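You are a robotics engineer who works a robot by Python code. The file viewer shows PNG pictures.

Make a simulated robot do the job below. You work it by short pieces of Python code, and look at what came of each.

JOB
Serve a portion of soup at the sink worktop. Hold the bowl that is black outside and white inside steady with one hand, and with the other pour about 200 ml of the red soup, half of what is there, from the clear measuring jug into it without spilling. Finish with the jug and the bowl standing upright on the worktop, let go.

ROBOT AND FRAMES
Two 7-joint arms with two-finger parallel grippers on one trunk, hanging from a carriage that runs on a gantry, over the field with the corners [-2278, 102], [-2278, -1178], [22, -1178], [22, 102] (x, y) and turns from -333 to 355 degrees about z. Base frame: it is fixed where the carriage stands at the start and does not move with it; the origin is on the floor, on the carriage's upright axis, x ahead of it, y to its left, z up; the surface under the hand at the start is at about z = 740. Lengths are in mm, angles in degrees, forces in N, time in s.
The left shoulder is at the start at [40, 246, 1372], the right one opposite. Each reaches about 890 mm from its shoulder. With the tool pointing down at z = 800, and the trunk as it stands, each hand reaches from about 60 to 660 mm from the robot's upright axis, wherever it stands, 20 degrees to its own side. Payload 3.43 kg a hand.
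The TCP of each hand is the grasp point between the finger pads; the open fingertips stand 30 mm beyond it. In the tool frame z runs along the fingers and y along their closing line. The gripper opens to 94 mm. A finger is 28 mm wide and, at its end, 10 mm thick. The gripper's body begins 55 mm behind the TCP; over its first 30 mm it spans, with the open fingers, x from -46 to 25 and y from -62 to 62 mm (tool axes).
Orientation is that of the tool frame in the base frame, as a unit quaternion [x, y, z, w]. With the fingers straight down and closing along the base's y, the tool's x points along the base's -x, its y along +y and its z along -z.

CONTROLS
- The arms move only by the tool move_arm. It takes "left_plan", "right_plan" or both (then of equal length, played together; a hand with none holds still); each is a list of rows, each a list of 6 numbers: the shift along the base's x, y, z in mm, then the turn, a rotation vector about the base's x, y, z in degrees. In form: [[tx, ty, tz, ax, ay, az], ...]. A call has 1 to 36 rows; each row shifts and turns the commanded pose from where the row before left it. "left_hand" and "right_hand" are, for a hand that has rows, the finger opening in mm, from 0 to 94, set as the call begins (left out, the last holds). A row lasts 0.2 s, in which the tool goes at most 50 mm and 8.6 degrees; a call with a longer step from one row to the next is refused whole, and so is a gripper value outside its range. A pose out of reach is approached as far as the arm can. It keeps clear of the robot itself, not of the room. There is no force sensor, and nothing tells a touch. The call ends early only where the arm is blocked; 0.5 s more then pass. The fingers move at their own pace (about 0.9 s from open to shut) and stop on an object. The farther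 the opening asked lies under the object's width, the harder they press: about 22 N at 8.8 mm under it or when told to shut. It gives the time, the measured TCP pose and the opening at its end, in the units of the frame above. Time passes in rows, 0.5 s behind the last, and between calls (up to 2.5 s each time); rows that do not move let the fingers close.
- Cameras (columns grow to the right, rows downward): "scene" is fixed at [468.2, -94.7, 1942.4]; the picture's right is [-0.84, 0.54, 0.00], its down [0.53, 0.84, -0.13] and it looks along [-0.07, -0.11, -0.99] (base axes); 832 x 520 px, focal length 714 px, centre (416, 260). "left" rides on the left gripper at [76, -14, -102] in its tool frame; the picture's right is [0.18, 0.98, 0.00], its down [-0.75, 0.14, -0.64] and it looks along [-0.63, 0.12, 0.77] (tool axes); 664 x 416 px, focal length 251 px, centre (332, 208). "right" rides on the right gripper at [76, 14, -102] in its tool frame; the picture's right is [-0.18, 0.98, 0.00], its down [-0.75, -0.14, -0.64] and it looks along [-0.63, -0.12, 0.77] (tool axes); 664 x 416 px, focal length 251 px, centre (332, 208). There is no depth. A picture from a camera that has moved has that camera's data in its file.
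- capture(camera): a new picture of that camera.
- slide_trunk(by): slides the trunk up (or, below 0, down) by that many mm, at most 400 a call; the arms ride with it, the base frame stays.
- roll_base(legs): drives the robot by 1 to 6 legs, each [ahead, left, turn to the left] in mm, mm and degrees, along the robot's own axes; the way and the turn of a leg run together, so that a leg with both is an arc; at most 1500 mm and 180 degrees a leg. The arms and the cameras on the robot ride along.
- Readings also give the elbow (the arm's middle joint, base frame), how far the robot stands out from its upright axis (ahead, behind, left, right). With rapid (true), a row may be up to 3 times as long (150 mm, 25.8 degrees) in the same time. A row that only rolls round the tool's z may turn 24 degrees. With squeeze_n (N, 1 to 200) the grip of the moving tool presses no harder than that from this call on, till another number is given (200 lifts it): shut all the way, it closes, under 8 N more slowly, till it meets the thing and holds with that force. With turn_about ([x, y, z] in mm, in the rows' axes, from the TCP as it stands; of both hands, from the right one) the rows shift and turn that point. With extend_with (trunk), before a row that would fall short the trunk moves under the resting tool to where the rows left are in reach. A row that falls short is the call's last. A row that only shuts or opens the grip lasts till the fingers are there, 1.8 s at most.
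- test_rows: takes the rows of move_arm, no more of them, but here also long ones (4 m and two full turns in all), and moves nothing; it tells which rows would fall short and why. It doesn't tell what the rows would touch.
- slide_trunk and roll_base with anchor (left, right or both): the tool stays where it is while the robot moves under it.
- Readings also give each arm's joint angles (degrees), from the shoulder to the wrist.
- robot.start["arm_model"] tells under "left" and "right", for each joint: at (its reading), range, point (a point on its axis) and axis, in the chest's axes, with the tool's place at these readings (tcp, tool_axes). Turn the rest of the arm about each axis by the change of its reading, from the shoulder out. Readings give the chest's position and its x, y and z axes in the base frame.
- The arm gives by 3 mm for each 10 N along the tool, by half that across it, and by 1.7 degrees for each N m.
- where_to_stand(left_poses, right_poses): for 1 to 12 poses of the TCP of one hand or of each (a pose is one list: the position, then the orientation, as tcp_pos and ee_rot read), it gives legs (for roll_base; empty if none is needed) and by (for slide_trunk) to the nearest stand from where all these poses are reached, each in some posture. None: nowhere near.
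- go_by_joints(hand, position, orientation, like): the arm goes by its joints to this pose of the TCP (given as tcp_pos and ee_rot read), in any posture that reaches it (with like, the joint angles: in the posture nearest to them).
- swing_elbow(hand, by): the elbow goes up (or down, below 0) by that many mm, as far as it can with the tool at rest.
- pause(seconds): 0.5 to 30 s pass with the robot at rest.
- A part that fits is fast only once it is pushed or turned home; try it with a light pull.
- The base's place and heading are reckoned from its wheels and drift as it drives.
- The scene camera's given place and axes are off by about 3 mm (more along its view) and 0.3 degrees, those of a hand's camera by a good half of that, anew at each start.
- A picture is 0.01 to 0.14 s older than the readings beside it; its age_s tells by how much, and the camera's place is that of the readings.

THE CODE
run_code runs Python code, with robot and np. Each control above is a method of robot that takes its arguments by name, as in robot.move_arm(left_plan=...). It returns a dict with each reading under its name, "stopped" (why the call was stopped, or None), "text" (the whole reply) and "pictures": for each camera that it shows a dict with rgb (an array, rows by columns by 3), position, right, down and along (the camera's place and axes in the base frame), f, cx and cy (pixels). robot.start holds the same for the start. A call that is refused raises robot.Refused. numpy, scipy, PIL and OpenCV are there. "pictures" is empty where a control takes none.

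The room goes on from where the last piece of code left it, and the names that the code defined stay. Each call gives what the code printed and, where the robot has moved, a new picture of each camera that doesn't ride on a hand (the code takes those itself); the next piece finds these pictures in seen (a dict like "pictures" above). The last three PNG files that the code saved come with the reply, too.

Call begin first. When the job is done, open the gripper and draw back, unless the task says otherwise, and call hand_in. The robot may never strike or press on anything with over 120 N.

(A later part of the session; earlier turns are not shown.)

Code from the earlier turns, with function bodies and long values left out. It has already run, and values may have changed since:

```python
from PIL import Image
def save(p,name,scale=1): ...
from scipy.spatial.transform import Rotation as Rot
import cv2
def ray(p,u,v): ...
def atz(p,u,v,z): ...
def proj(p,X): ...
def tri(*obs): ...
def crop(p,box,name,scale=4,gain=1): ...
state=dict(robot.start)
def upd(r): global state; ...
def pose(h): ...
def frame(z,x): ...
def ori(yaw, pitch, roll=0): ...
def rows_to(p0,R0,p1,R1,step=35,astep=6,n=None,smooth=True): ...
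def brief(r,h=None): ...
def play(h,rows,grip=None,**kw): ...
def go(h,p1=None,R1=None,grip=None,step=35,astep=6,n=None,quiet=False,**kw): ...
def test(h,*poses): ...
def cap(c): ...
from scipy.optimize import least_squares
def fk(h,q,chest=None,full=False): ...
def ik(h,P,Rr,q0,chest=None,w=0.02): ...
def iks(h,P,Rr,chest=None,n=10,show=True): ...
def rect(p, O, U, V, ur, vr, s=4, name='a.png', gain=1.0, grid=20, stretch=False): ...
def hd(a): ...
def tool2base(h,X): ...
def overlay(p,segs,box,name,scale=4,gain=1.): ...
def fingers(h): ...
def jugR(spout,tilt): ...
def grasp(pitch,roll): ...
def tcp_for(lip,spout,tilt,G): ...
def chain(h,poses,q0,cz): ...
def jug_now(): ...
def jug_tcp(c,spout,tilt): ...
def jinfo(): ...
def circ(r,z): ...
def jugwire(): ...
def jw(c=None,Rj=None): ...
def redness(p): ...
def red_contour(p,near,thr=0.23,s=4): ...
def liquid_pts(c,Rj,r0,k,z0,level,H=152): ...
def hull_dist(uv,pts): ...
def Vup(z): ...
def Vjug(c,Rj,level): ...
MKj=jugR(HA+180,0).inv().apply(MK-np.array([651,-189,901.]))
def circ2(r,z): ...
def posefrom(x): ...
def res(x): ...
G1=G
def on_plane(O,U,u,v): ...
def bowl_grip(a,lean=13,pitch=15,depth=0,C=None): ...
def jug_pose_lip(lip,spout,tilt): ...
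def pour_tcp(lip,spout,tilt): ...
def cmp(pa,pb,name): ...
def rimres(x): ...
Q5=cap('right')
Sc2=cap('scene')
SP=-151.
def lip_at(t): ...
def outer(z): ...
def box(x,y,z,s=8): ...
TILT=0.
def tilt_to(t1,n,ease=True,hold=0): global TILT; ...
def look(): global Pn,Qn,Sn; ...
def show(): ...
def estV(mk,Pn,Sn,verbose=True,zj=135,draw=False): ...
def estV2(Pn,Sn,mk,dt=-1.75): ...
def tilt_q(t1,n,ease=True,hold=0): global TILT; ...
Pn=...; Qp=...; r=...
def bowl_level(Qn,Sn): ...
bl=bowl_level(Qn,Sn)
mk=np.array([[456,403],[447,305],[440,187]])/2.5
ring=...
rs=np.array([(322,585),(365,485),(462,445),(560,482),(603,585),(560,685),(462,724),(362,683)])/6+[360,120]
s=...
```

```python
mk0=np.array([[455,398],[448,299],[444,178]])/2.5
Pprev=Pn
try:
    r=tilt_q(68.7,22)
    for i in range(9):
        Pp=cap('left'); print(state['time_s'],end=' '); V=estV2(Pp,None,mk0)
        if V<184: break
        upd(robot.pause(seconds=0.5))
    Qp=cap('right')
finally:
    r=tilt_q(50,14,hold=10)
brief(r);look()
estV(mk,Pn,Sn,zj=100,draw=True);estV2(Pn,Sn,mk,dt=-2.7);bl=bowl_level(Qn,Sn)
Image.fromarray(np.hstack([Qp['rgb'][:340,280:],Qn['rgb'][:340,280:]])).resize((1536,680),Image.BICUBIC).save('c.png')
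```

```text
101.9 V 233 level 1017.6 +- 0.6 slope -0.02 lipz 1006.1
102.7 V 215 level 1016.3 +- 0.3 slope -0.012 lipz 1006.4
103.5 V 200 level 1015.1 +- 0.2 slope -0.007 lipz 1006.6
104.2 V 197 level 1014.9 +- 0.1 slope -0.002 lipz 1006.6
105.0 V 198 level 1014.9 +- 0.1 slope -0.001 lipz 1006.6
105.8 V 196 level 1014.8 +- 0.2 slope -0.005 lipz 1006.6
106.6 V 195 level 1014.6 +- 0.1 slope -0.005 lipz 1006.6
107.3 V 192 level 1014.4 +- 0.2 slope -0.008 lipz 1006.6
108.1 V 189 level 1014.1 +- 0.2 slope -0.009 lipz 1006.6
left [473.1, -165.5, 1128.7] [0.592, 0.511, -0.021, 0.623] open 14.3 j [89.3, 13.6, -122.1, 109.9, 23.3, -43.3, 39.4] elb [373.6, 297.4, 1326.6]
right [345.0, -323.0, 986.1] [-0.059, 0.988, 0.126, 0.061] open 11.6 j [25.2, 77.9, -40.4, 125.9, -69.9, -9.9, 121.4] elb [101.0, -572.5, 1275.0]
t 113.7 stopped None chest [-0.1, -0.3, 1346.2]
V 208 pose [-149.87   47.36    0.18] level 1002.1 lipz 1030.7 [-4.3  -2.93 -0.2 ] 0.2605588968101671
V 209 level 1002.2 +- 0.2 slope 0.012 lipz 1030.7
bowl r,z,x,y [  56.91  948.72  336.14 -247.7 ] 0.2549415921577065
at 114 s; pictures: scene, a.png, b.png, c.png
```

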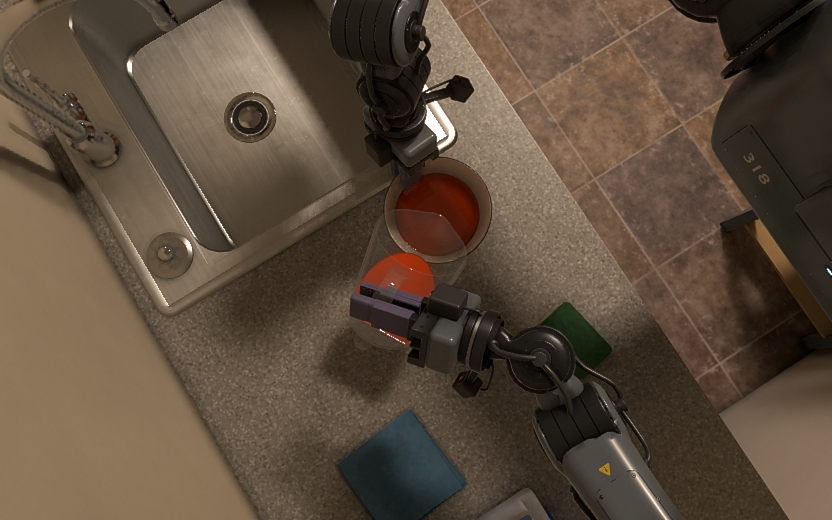

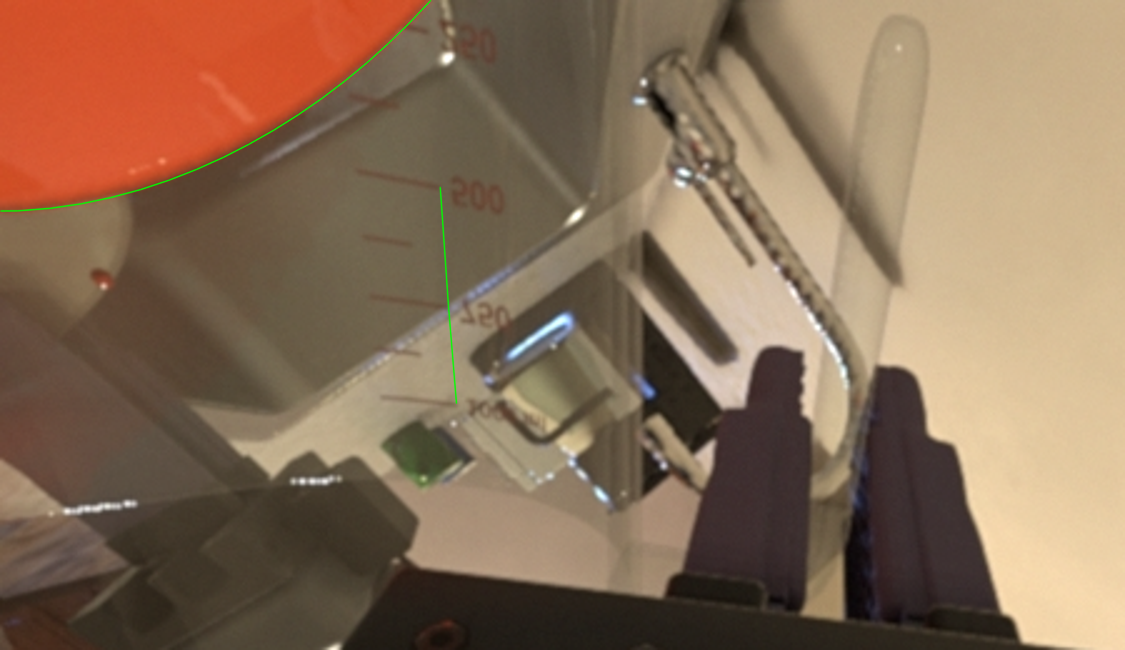

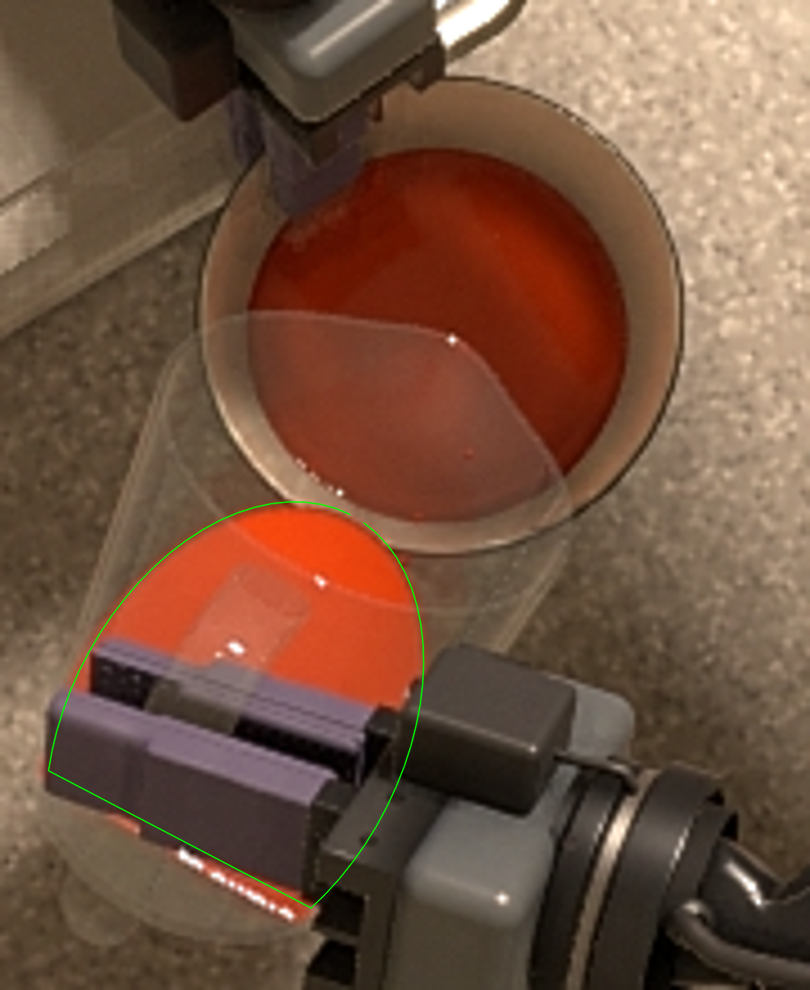

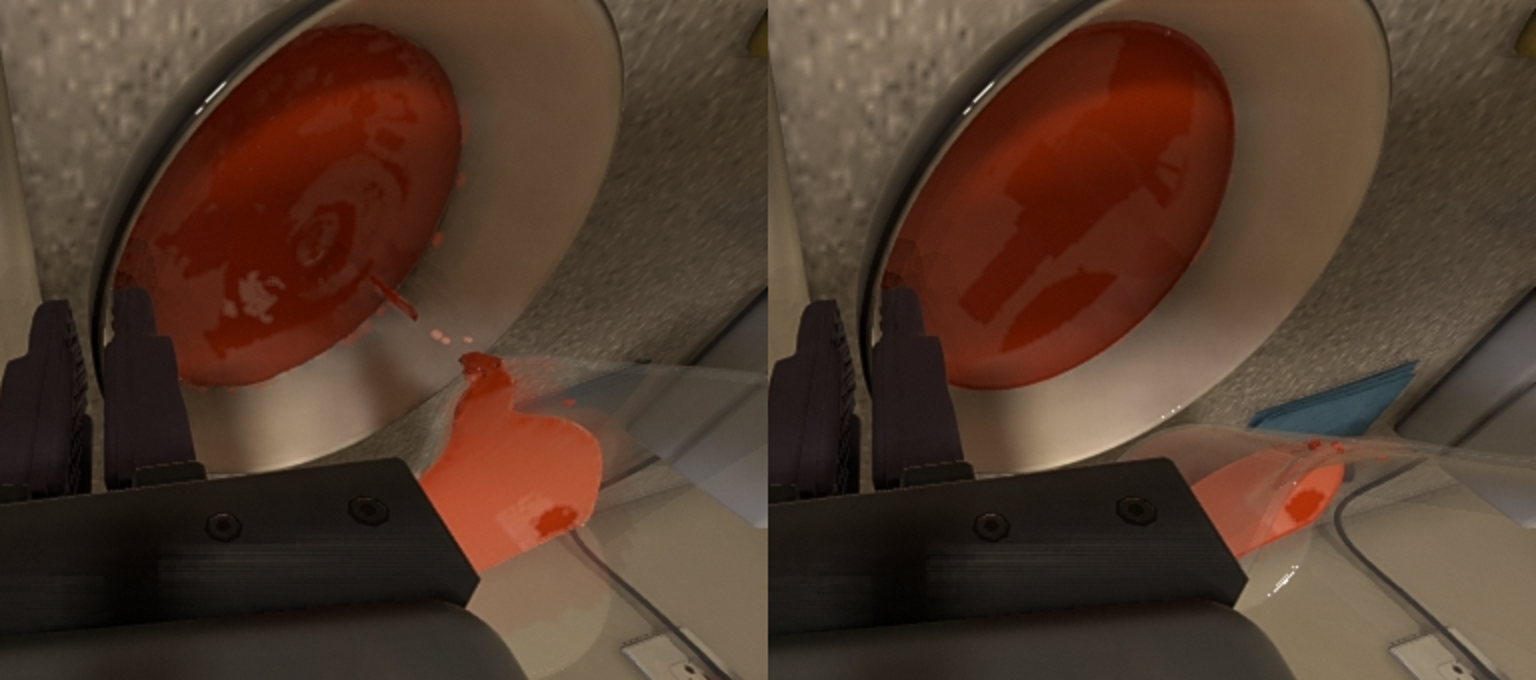

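```python
tilt_to(0,34,hold=2);upd(robot.pause(seconds=2));look()
crop(Pn,(0,0,450,260),'a.png',2.5,1.3)
crop(Pn,(110,0,240,180),'b.png',6,1.5)
crop(Sn,(300,140,520,440),'c.png',3.5,1.5)
```

```text
left [611.1, -88.4, 1054.3] [0.402, 0.688, -0.342, 0.498] open 14.4 j [76.9, 22.3, -111.0, 80.0, 11.2, 4.3, 85.0] elb [354.7, 346.3, 1259.9]
t 121.0 stopped None chest [-0.1, -0.3, 1346.0]
jug [ 527.  -133.9  938. ] yaw,tilt,side [-151.     0.3    0.1] lip [ 464.1 -168.5 1090.6]
right [344.9, -323.1, 986.2] 11.6
at 123 s; pictures: scene, a.png, b.png, c.png
```

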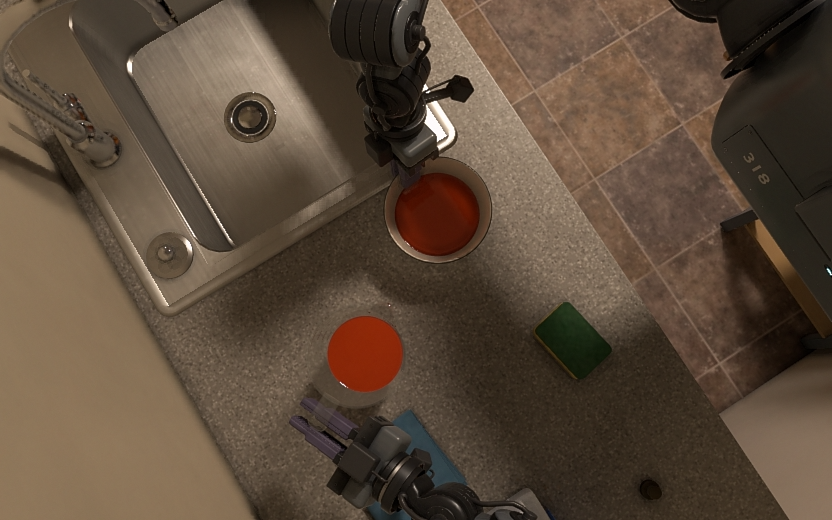

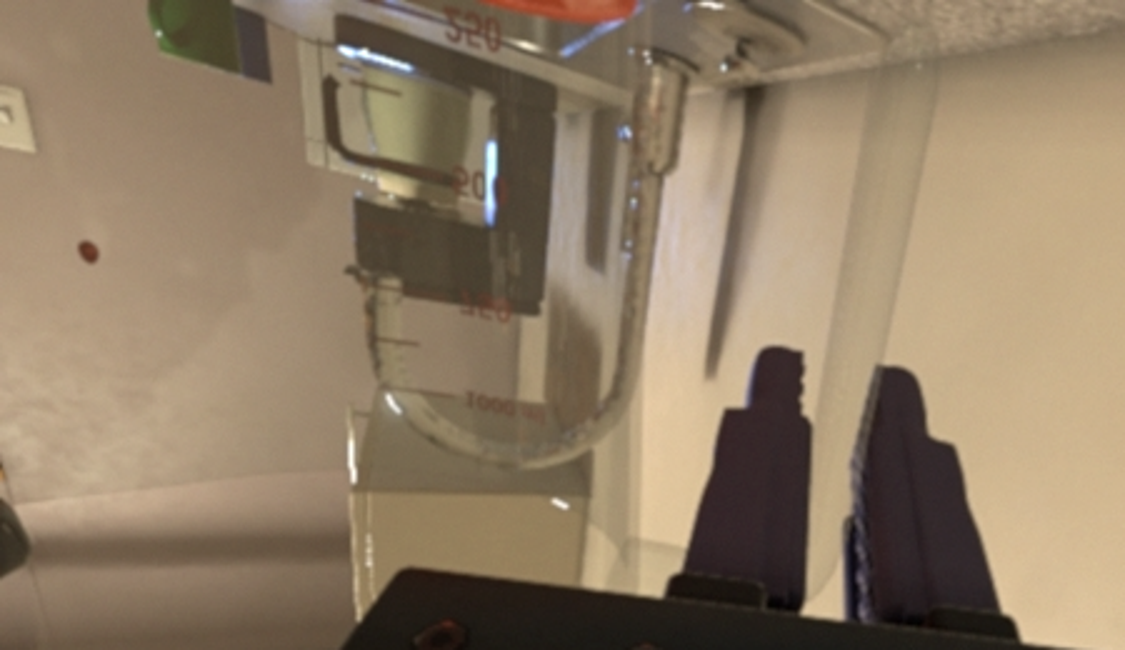

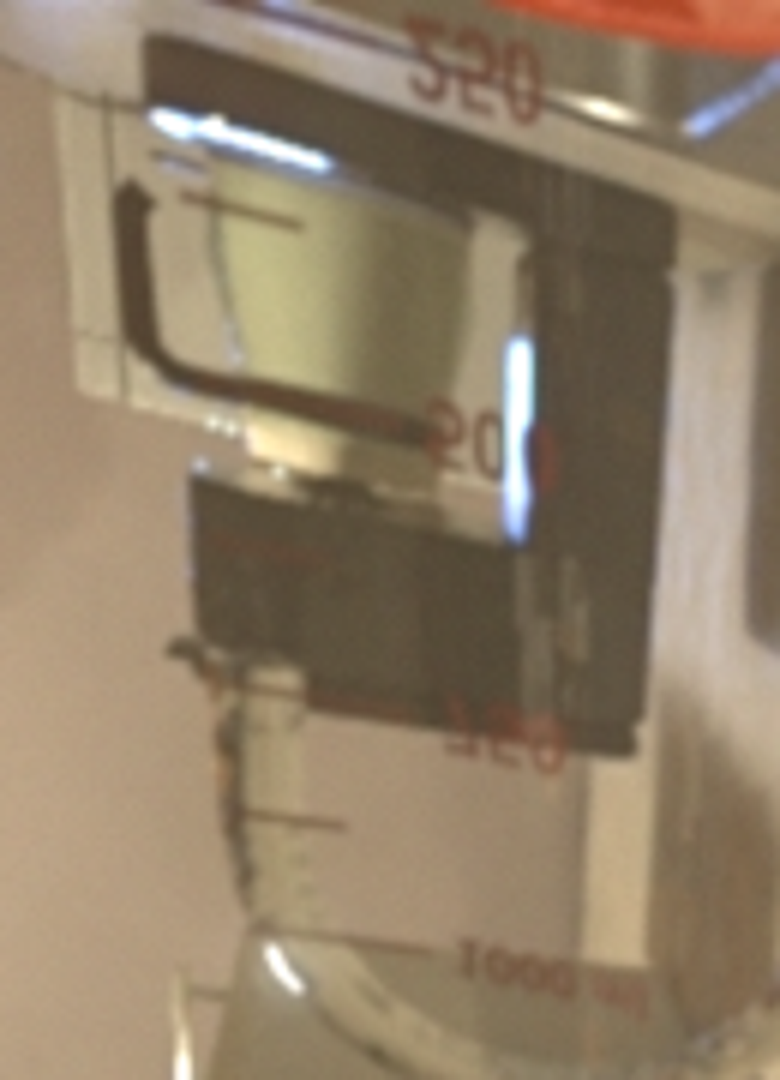

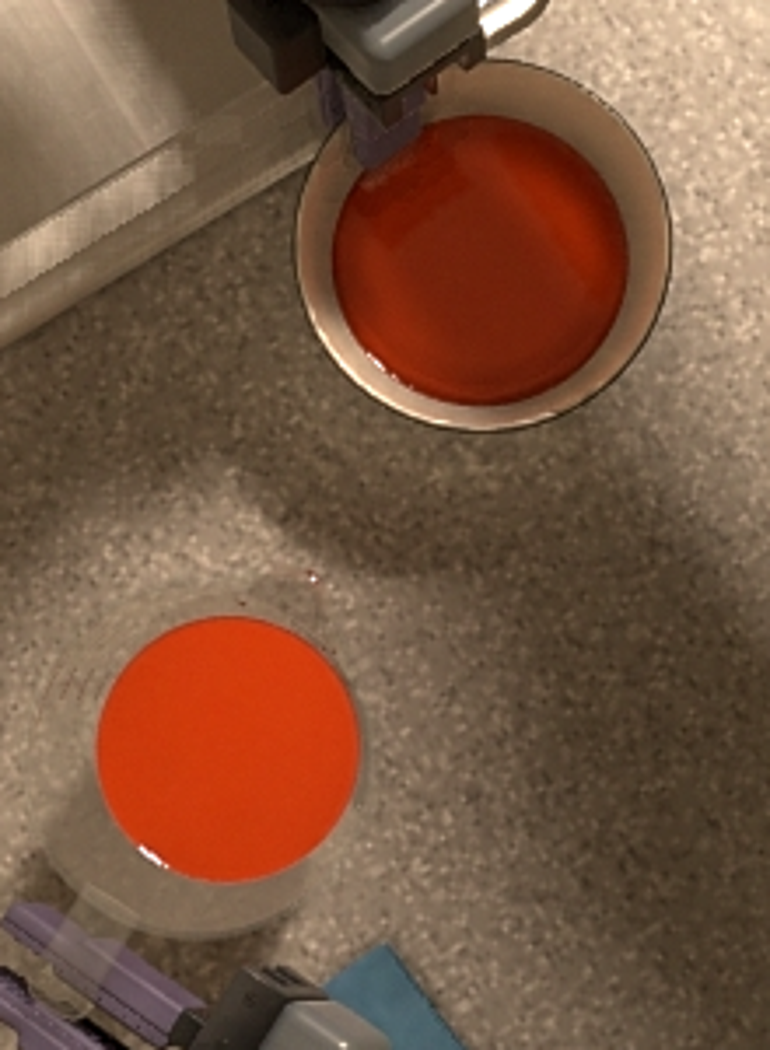

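```python
mk=np.array([[428,950],[410,715],[395,425]])/6+[110,0]
V,c,Rj,lv=estV(mk,Pn,Sn,zj=36)
pL,RL=pose('left'); G2=(Rj.inv().apply(pL-c),Rj.inv()*RL); print(c,G2[0],G1[0])
r=play('right',[[0]*6]*5,grip=30);brief(r,'right')
pR,RR=pose('right')
go('right',pR-RR.apply([0,0,85]),RR,n=10)
Qn=cap('right');save(Qn,'r.png',1.5)
```

```text
V 195 pose [-150.98   -0.51   -2.89] level 983.6 lipz 1101.1 [-1.77 -0.04  8.04] 0.14432418200265573
[ 521.01 -129.43  947.71] [-97.82   2.43 107.92] [-96.17   1.21 115.89]
right [344.6, -323.1, 986.0] [-0.058, 0.989, 0.126, 0.059] open 29.4 j [25.2, 78.0, -40.3, 125.9, -70.0, -9.8, 121.5] elb [101.0, -572.5, 1275.0]
t 124.6 stopped None chest [-0.1, -0.3, 1346.0]
right [335.6, -345.6, 1066.5] [-0.059, 0.988, 0.126, 0.06] open 29.4 j [30.5, 87.2, -33.7, 132.0, -74.7, 2.8, 126.5] elb [78.9, -584.5, 1329.9]
t 126.9 stopped None chest [-0.1, -0.3, 1346.0]
at 127 s; pictures: scene, r.png
```

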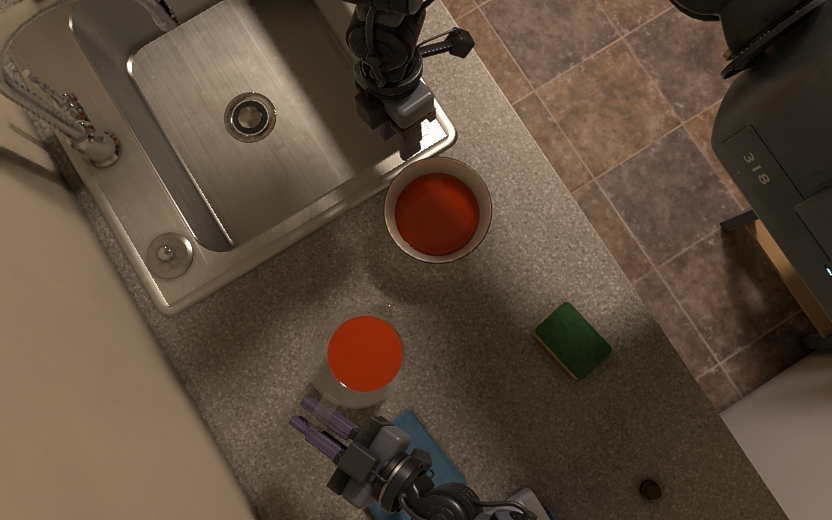

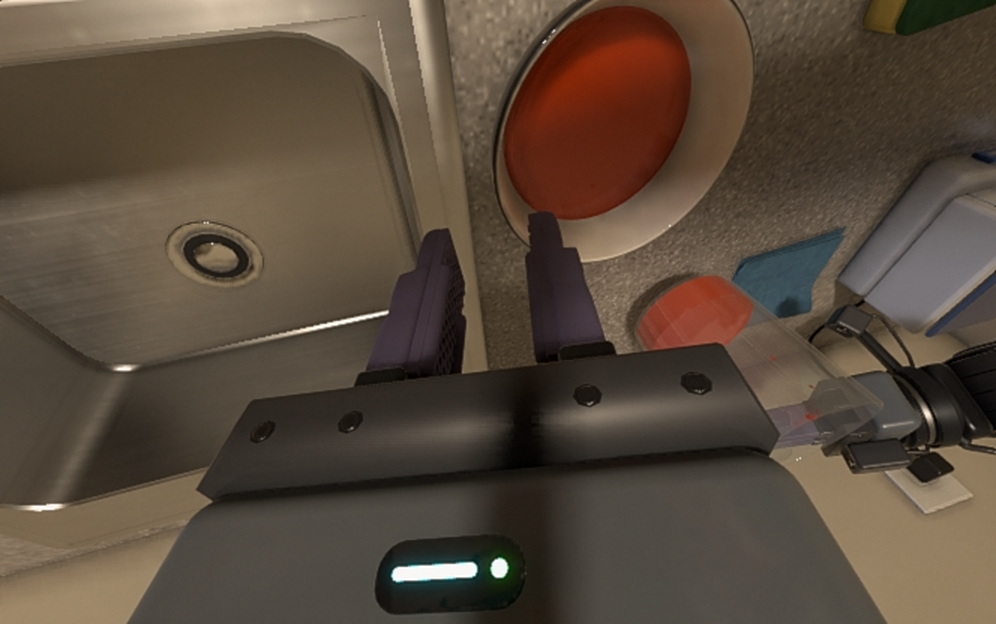

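```python
go('right',[400,-390,1090],ori(30,20),grip=94)
go('right',[480,-335,1030],ori(42,38))
r=upd(robot.slide_trunk(by=-60,anchor='both'));brief(r)
SET=np.array([622.,-186.])
test('left',jug_tcp([*SET,935],-147,1.2),jug_tcp([*SET,899],-147,1.2))
go('left',*jug_tcp([*SET,928],-147,1.2),n=18);jinfo()
upd(robot.pause(seconds=1));look()
overlay(Qn,jw()+[jug_now()[0]+jug_now()[1].apply(circ2(50,6.5))],(240,60,440,260),'a.png',5,1.4)
overlay(Pn,jw()[3:4]+[jug_now()[0]+jug_now()[1].apply(MKj)],(0,0,450,260),'b.png',2.5,1.4)
```

```text
right [401.0, -390.5, 1089.4] [-0.256, 0.951, 0.045, 0.167] open 93.9 j [32.2, 87.7, -31.9, 125.2, -71.5, -3.4, 95.4] elb [78.4, -585.5, 1335.7]
t 128.7 stopped None chest [-0.0, -0.2, 1346.0]
right [479.9, -334.8, 1029.7] [-0.338, 0.883, 0.117, 0.305] open 93.9 j [25.3, 76.7, -36.6, 113.8, -47.8, -5.0, 71.4] elb [104.6, -572.1, 1271.6]
t 130.2 stopped None chest [-0.0, -0.3, 1346.0]
left [611.4, -88.2, 1054.4] [0.402, 0.688, -0.341, 0.498] open 14.4 j [83.9, 24.7, -110.7, 86.3, 7.7, 1.9, 89.4] elb [357.9, 361.2, 1239.4]
right [479.9, -335.2, 1029.7] [-0.337, 0.883, 0.117, 0.305] open 93.9 j [31.7, 79.3, -33.9, 117.4, -55.0, -1.9, 78.0] elb [105.8, -579.1, 1235.5]
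t 131.8 stopped None chest [-0.9, 0.5, 1287.3]
every row is in reach
left [702.8, -137.9, 1045.8] [0.379, 0.702, -0.319, 0.511] open 14.4 j [80.1, 8.1, -107.5, 57.7, 5.2, 9.0, 92.6] elb [372.2, 263.9, 1219.7]
t 135.6 stopped None chest [-1.0, 0.5, 1287.5]
jug [ 623.1 -188.6  928.5] yaw,tilt,side [-146.7    0.8   -0.1] lip [ 562.  -229.  1080.5]
at 137 s; pictures: scene, a.png, b.png
```

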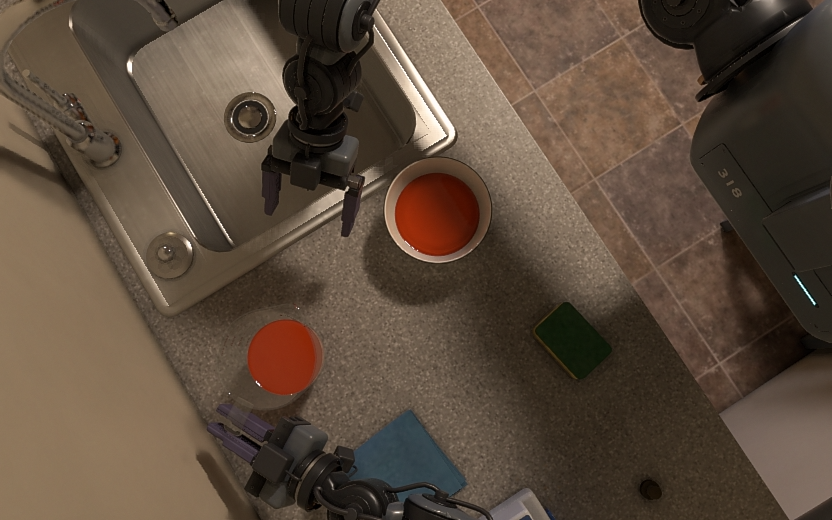

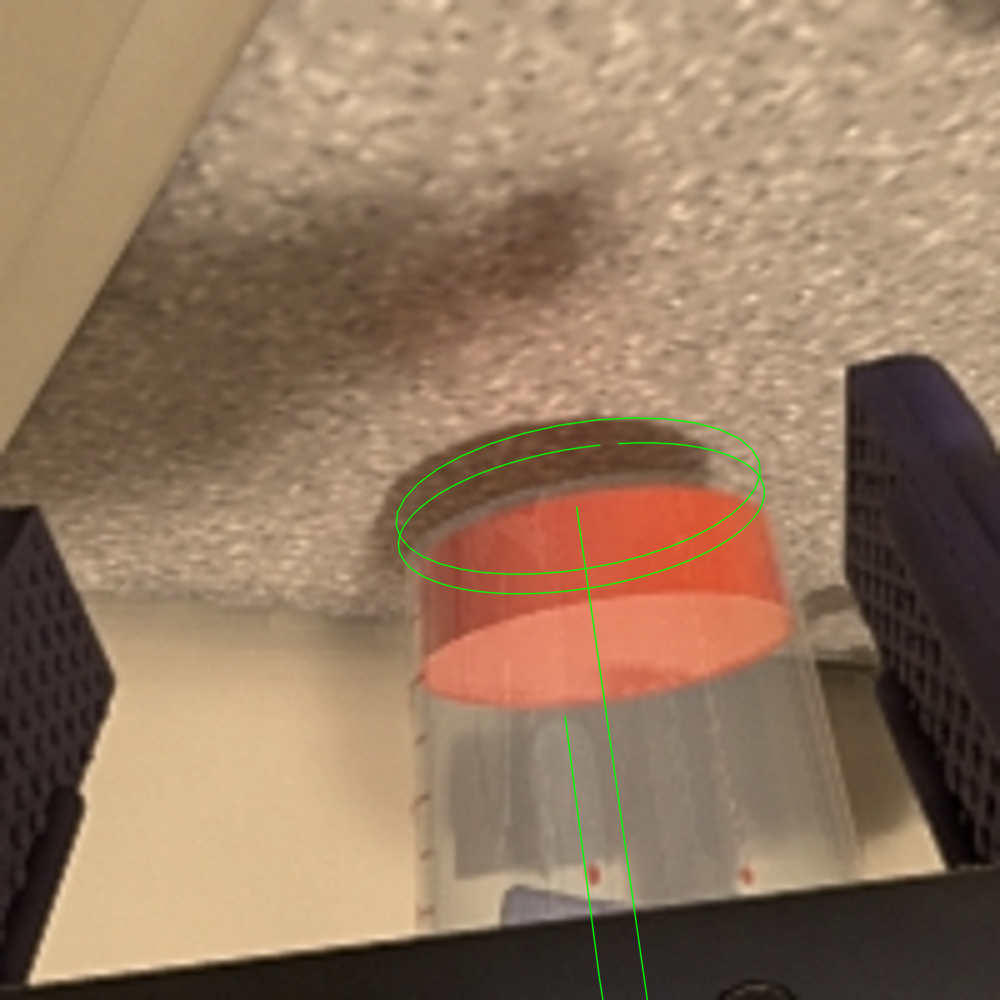

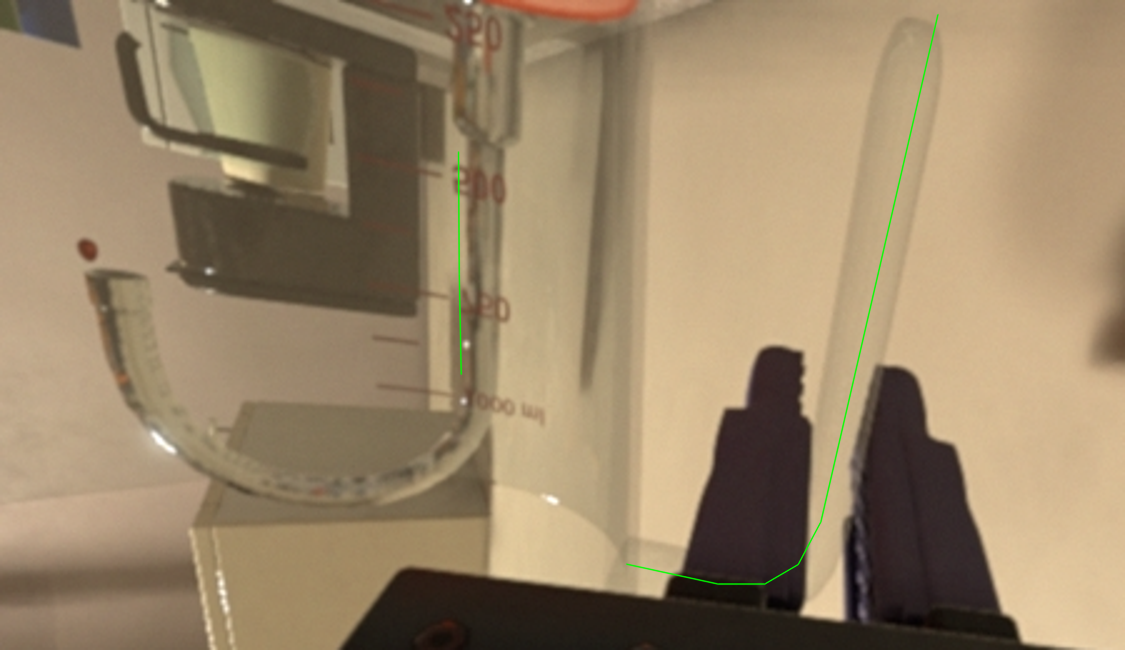

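```python
G=(G1[0].copy(),Rot.from_euler('y',3.0,degrees=True)*G1[1]); jinfo()
overlay(Pn,jw()[3:4]+[jug_now()[0]+jug_now()[1].apply(MKj)],(0,0,450,260),'b.png',2.5,1.4)
go('left',*jug_tcp([*SET,907],-147,0),n=10);jinfo()
look(); Pa=Pn;Qa=Qn
overlay(Qn,[jug_now()[0]+jug_now()[1].apply(circ2(50,6.5))],(290,110,430,230),'a.png',7,1.4)
```

```text
jug [ 617.8 -191.6  934. ] yaw,tilt,side [-146.9   -2.2   -0.1] lip [ 563.4 -227.3 1089.6]
left [702.3, -134.2, 1022.7] [0.394, 0.695, -0.307, 0.517] open 14.4 j [78.0, 7.4, -108.3, 55.3, 6.9, 10.1, 89.4] elb [371.6, 259.3, 1209.1]
t 138.8 stopped None chest [-0.9, 0.5, 1287.5]
jug [ 620.9 -184.7  906.5] yaw,tilt,side [-147.3    0.2   -0.1] lip [ 560.9 -223.7 1059.2]
at 139 s; pictures: scene, b.png, a.png
```

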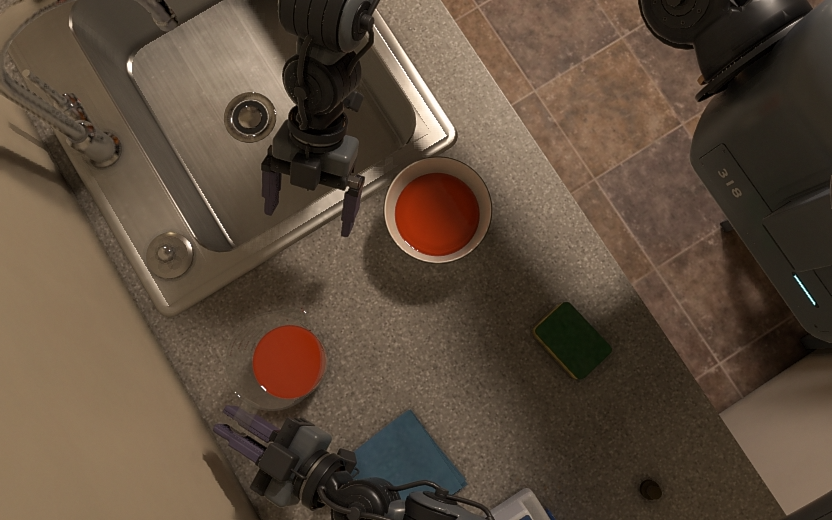

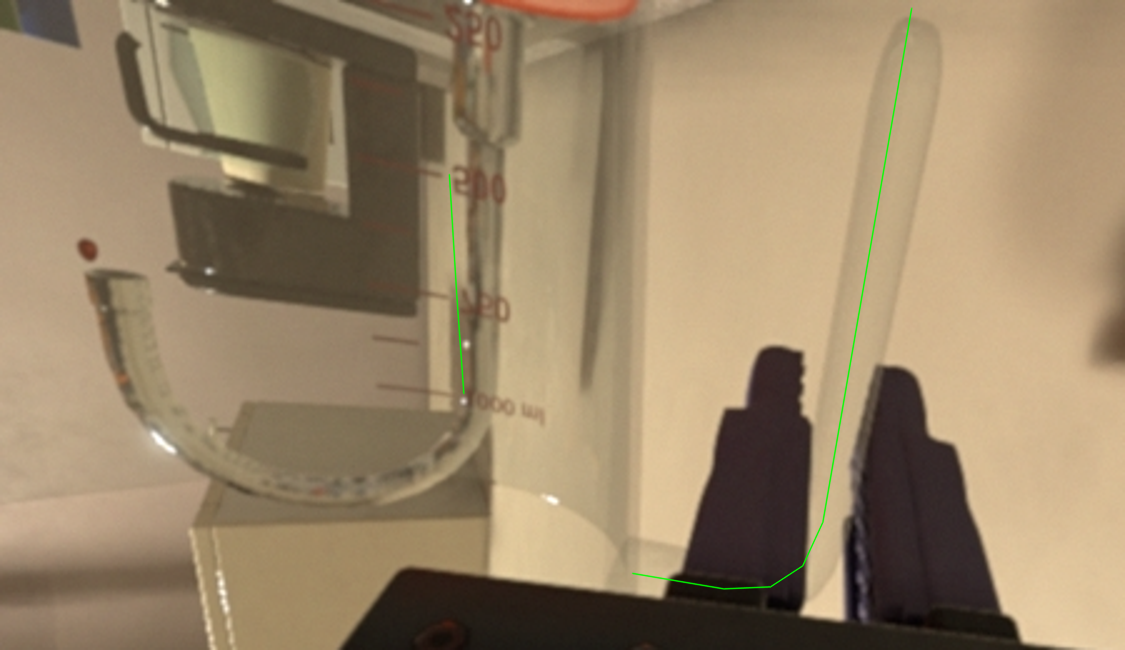

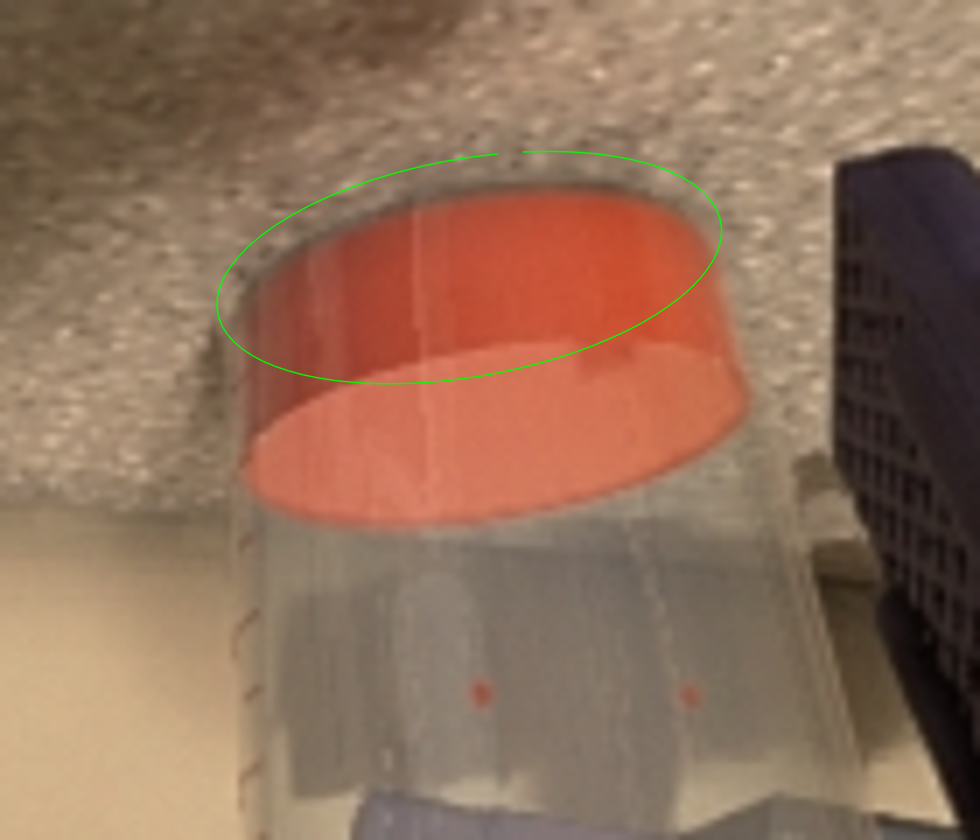

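```python
def cen(Q):
    w=np.clip((redness(Q)[110:230,290:410]-0.14)/0.06,0,1); yy,xx=np.mgrid[:w.shape[0],:w.shape[1]]
    w[85:]=0
    return np.array([(w*xx).sum(),(w*yy).sum()])/w.sum()
last=cen(Qn);print(last)
for i in range(5):
    r=play('left',[[0,0,-1,0,0,0]]*2+[[0]*6]);Qn=cap('right');cc=cen(Qn)
    print(r['left_tcp_pos'],r['left_opening'],cc,cc-last); d=cc-last;last=cc
    if abs(d[1])<0.6: break
jinfo();Pn=cap('left');cmp(Pa,Pn,'b.png');crop(Qn,(290,110,430,230),'a.png',7,1.4)
```

```text
[69.34 51.01]
[703.5, -132.7, 1020.4] 14.4 [68.92 50.62] [-0.42 -0.4 ]
jug [ 622.1 -183.2  904.2] yaw,tilt,side [-147.3    0.2   -0.1] lip [ 562.1 -222.2 1056.9]
at 140 s; pictures: scene, b.png, a.png
```

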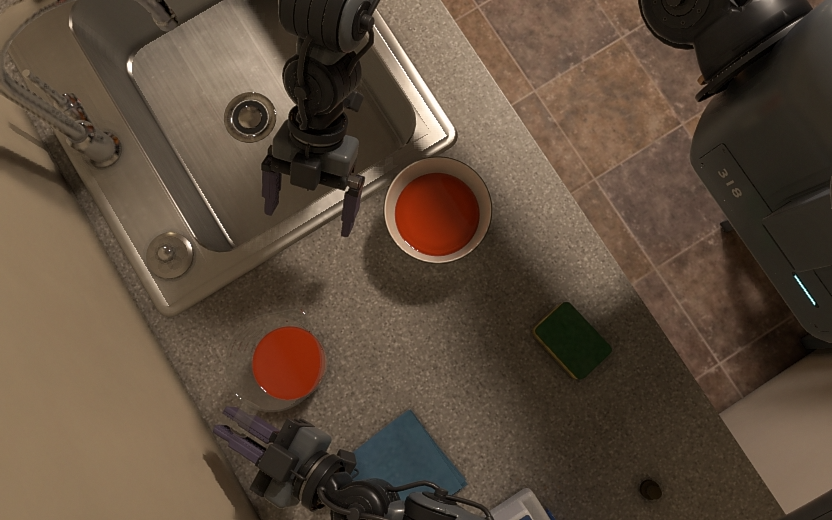

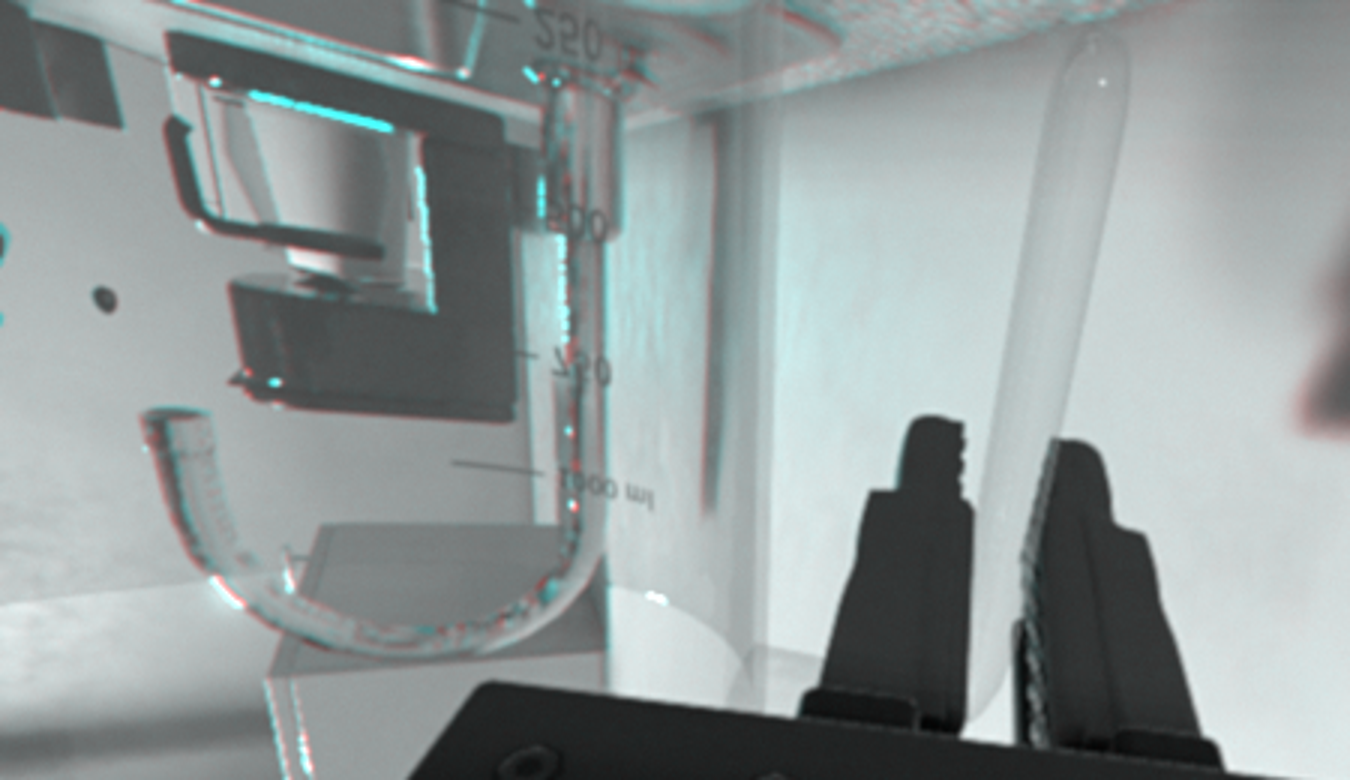

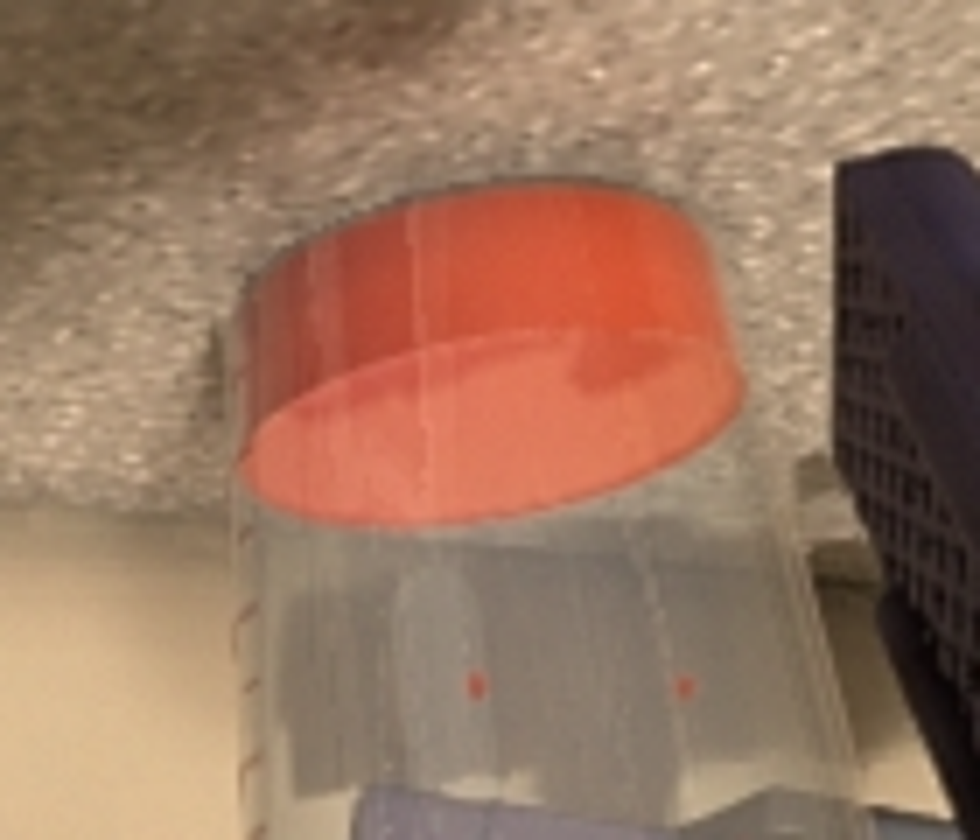

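```python
def shift(pa,pb,box):
    x0,y0,x1,y1=box
    f=lambda p:cv2.resize(cv2.GaussianBlur(p['rgb'].astype(np.float32).mean(2),(0,0),.7),None,fx=4,fy=4,interpolation=cv2.INTER_CUBIC)
    A,B=f(pa),f(pb);m=cv2.matchTemplate(B[(y0-8)*4:(y1+8)*4,(x0-8)*4:(x1+8)*4],A[y0*4:y1*4,x0*4:x1*4],cv2.TM_CCOEFF_NORMED)
    return (np.array(cv2.minMaxLoc(m)[3])-32)/4
Qb=Qn
for i in range(5):
    r=play('left',[[0,0,-0.75,0,0,0]]*2+[[0]*6]);Qn=cap('right');Pn=cap('left')
    a=shift(Pa,Pn,(28,93,42,107)); b=shift(Qb,Qn,(340,130,385,146))
    print(r['left_tcp_pos'],r['left_opening'],'drop in left cam',a,'base in right cam',b)
    if a[1]>=1.2: break
jinfo();cmp(Pa,Pn,'b.png');crop(Qn,(290,110,430,230),'a.png',7,1.4)
```

```text
[702.1, -134.7, 1019.1] 14.4 drop in left cam [0.25 0.  ] base in right cam [ 0.25 -1.25]
[701.5, -133.7, 1018.0] 14.4 drop in left cam [0.25 0.25] base in right cam [ 0.25 -1.25]
[701.4, -134.1, 1016.3] 14.4 drop in left cam [0.25 1.25] base in right cam [ 0.25 -1.25]
jug [ 619.6 -185.5  900.8] yaw,tilt,side [-147.1   -0.2   -0.1] lip [ 560.6 -223.9 1054. ]
at 142 s; pictures: scene, b.png, a.png
```

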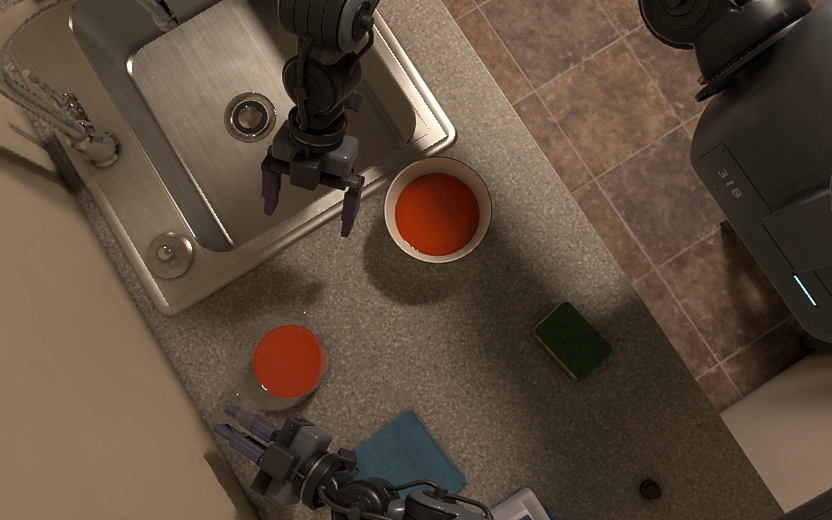

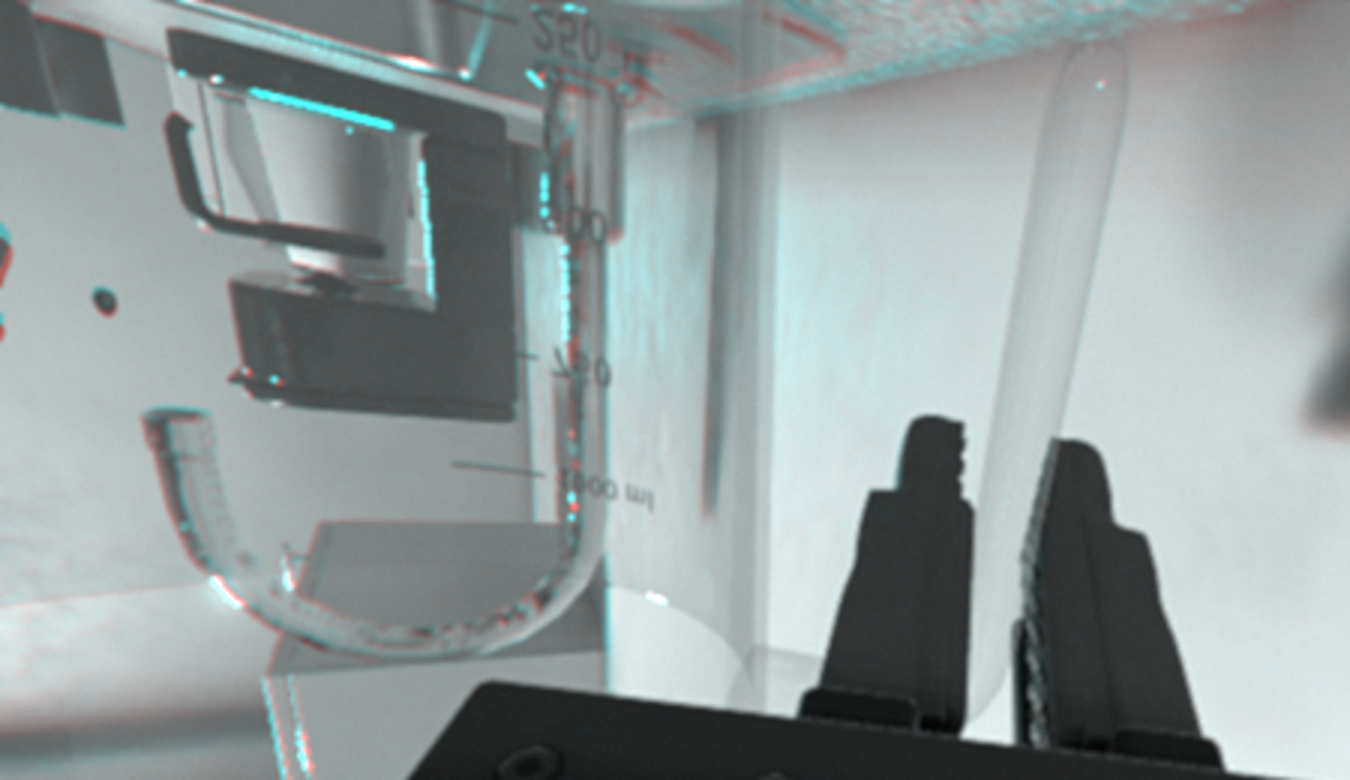

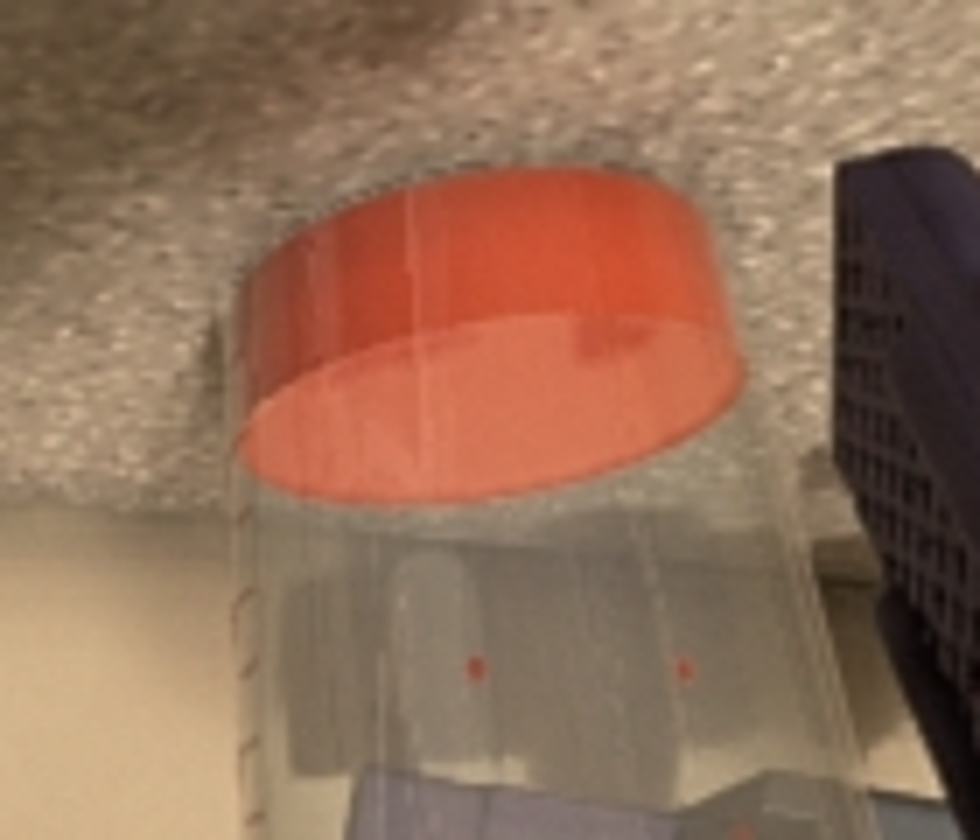

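```python
r=play('left',[[0]*6]*5,grip=27)
r=play('left',[[0,0,-2.5,0,0,0]]*4);brief(r,'left')
look();save(Pn,'l.png',1.5);crop(Sn,(190,300,350,480),'a.png',5,1.6)
```

```text
left [701.9, -134.4, 1006.7] [0.392, 0.696, -0.311, 0.516] open 26.3 j [75.9, 6.3, -108.0, 52.5, 7.7, 11.5, 88.6] elb [366.7, 251.6, 1194.9]
t 144.5 stopped None chest [-0.7, 0.4, 1287.5]
at 144 s; pictures: scene, l.png, a.png
```

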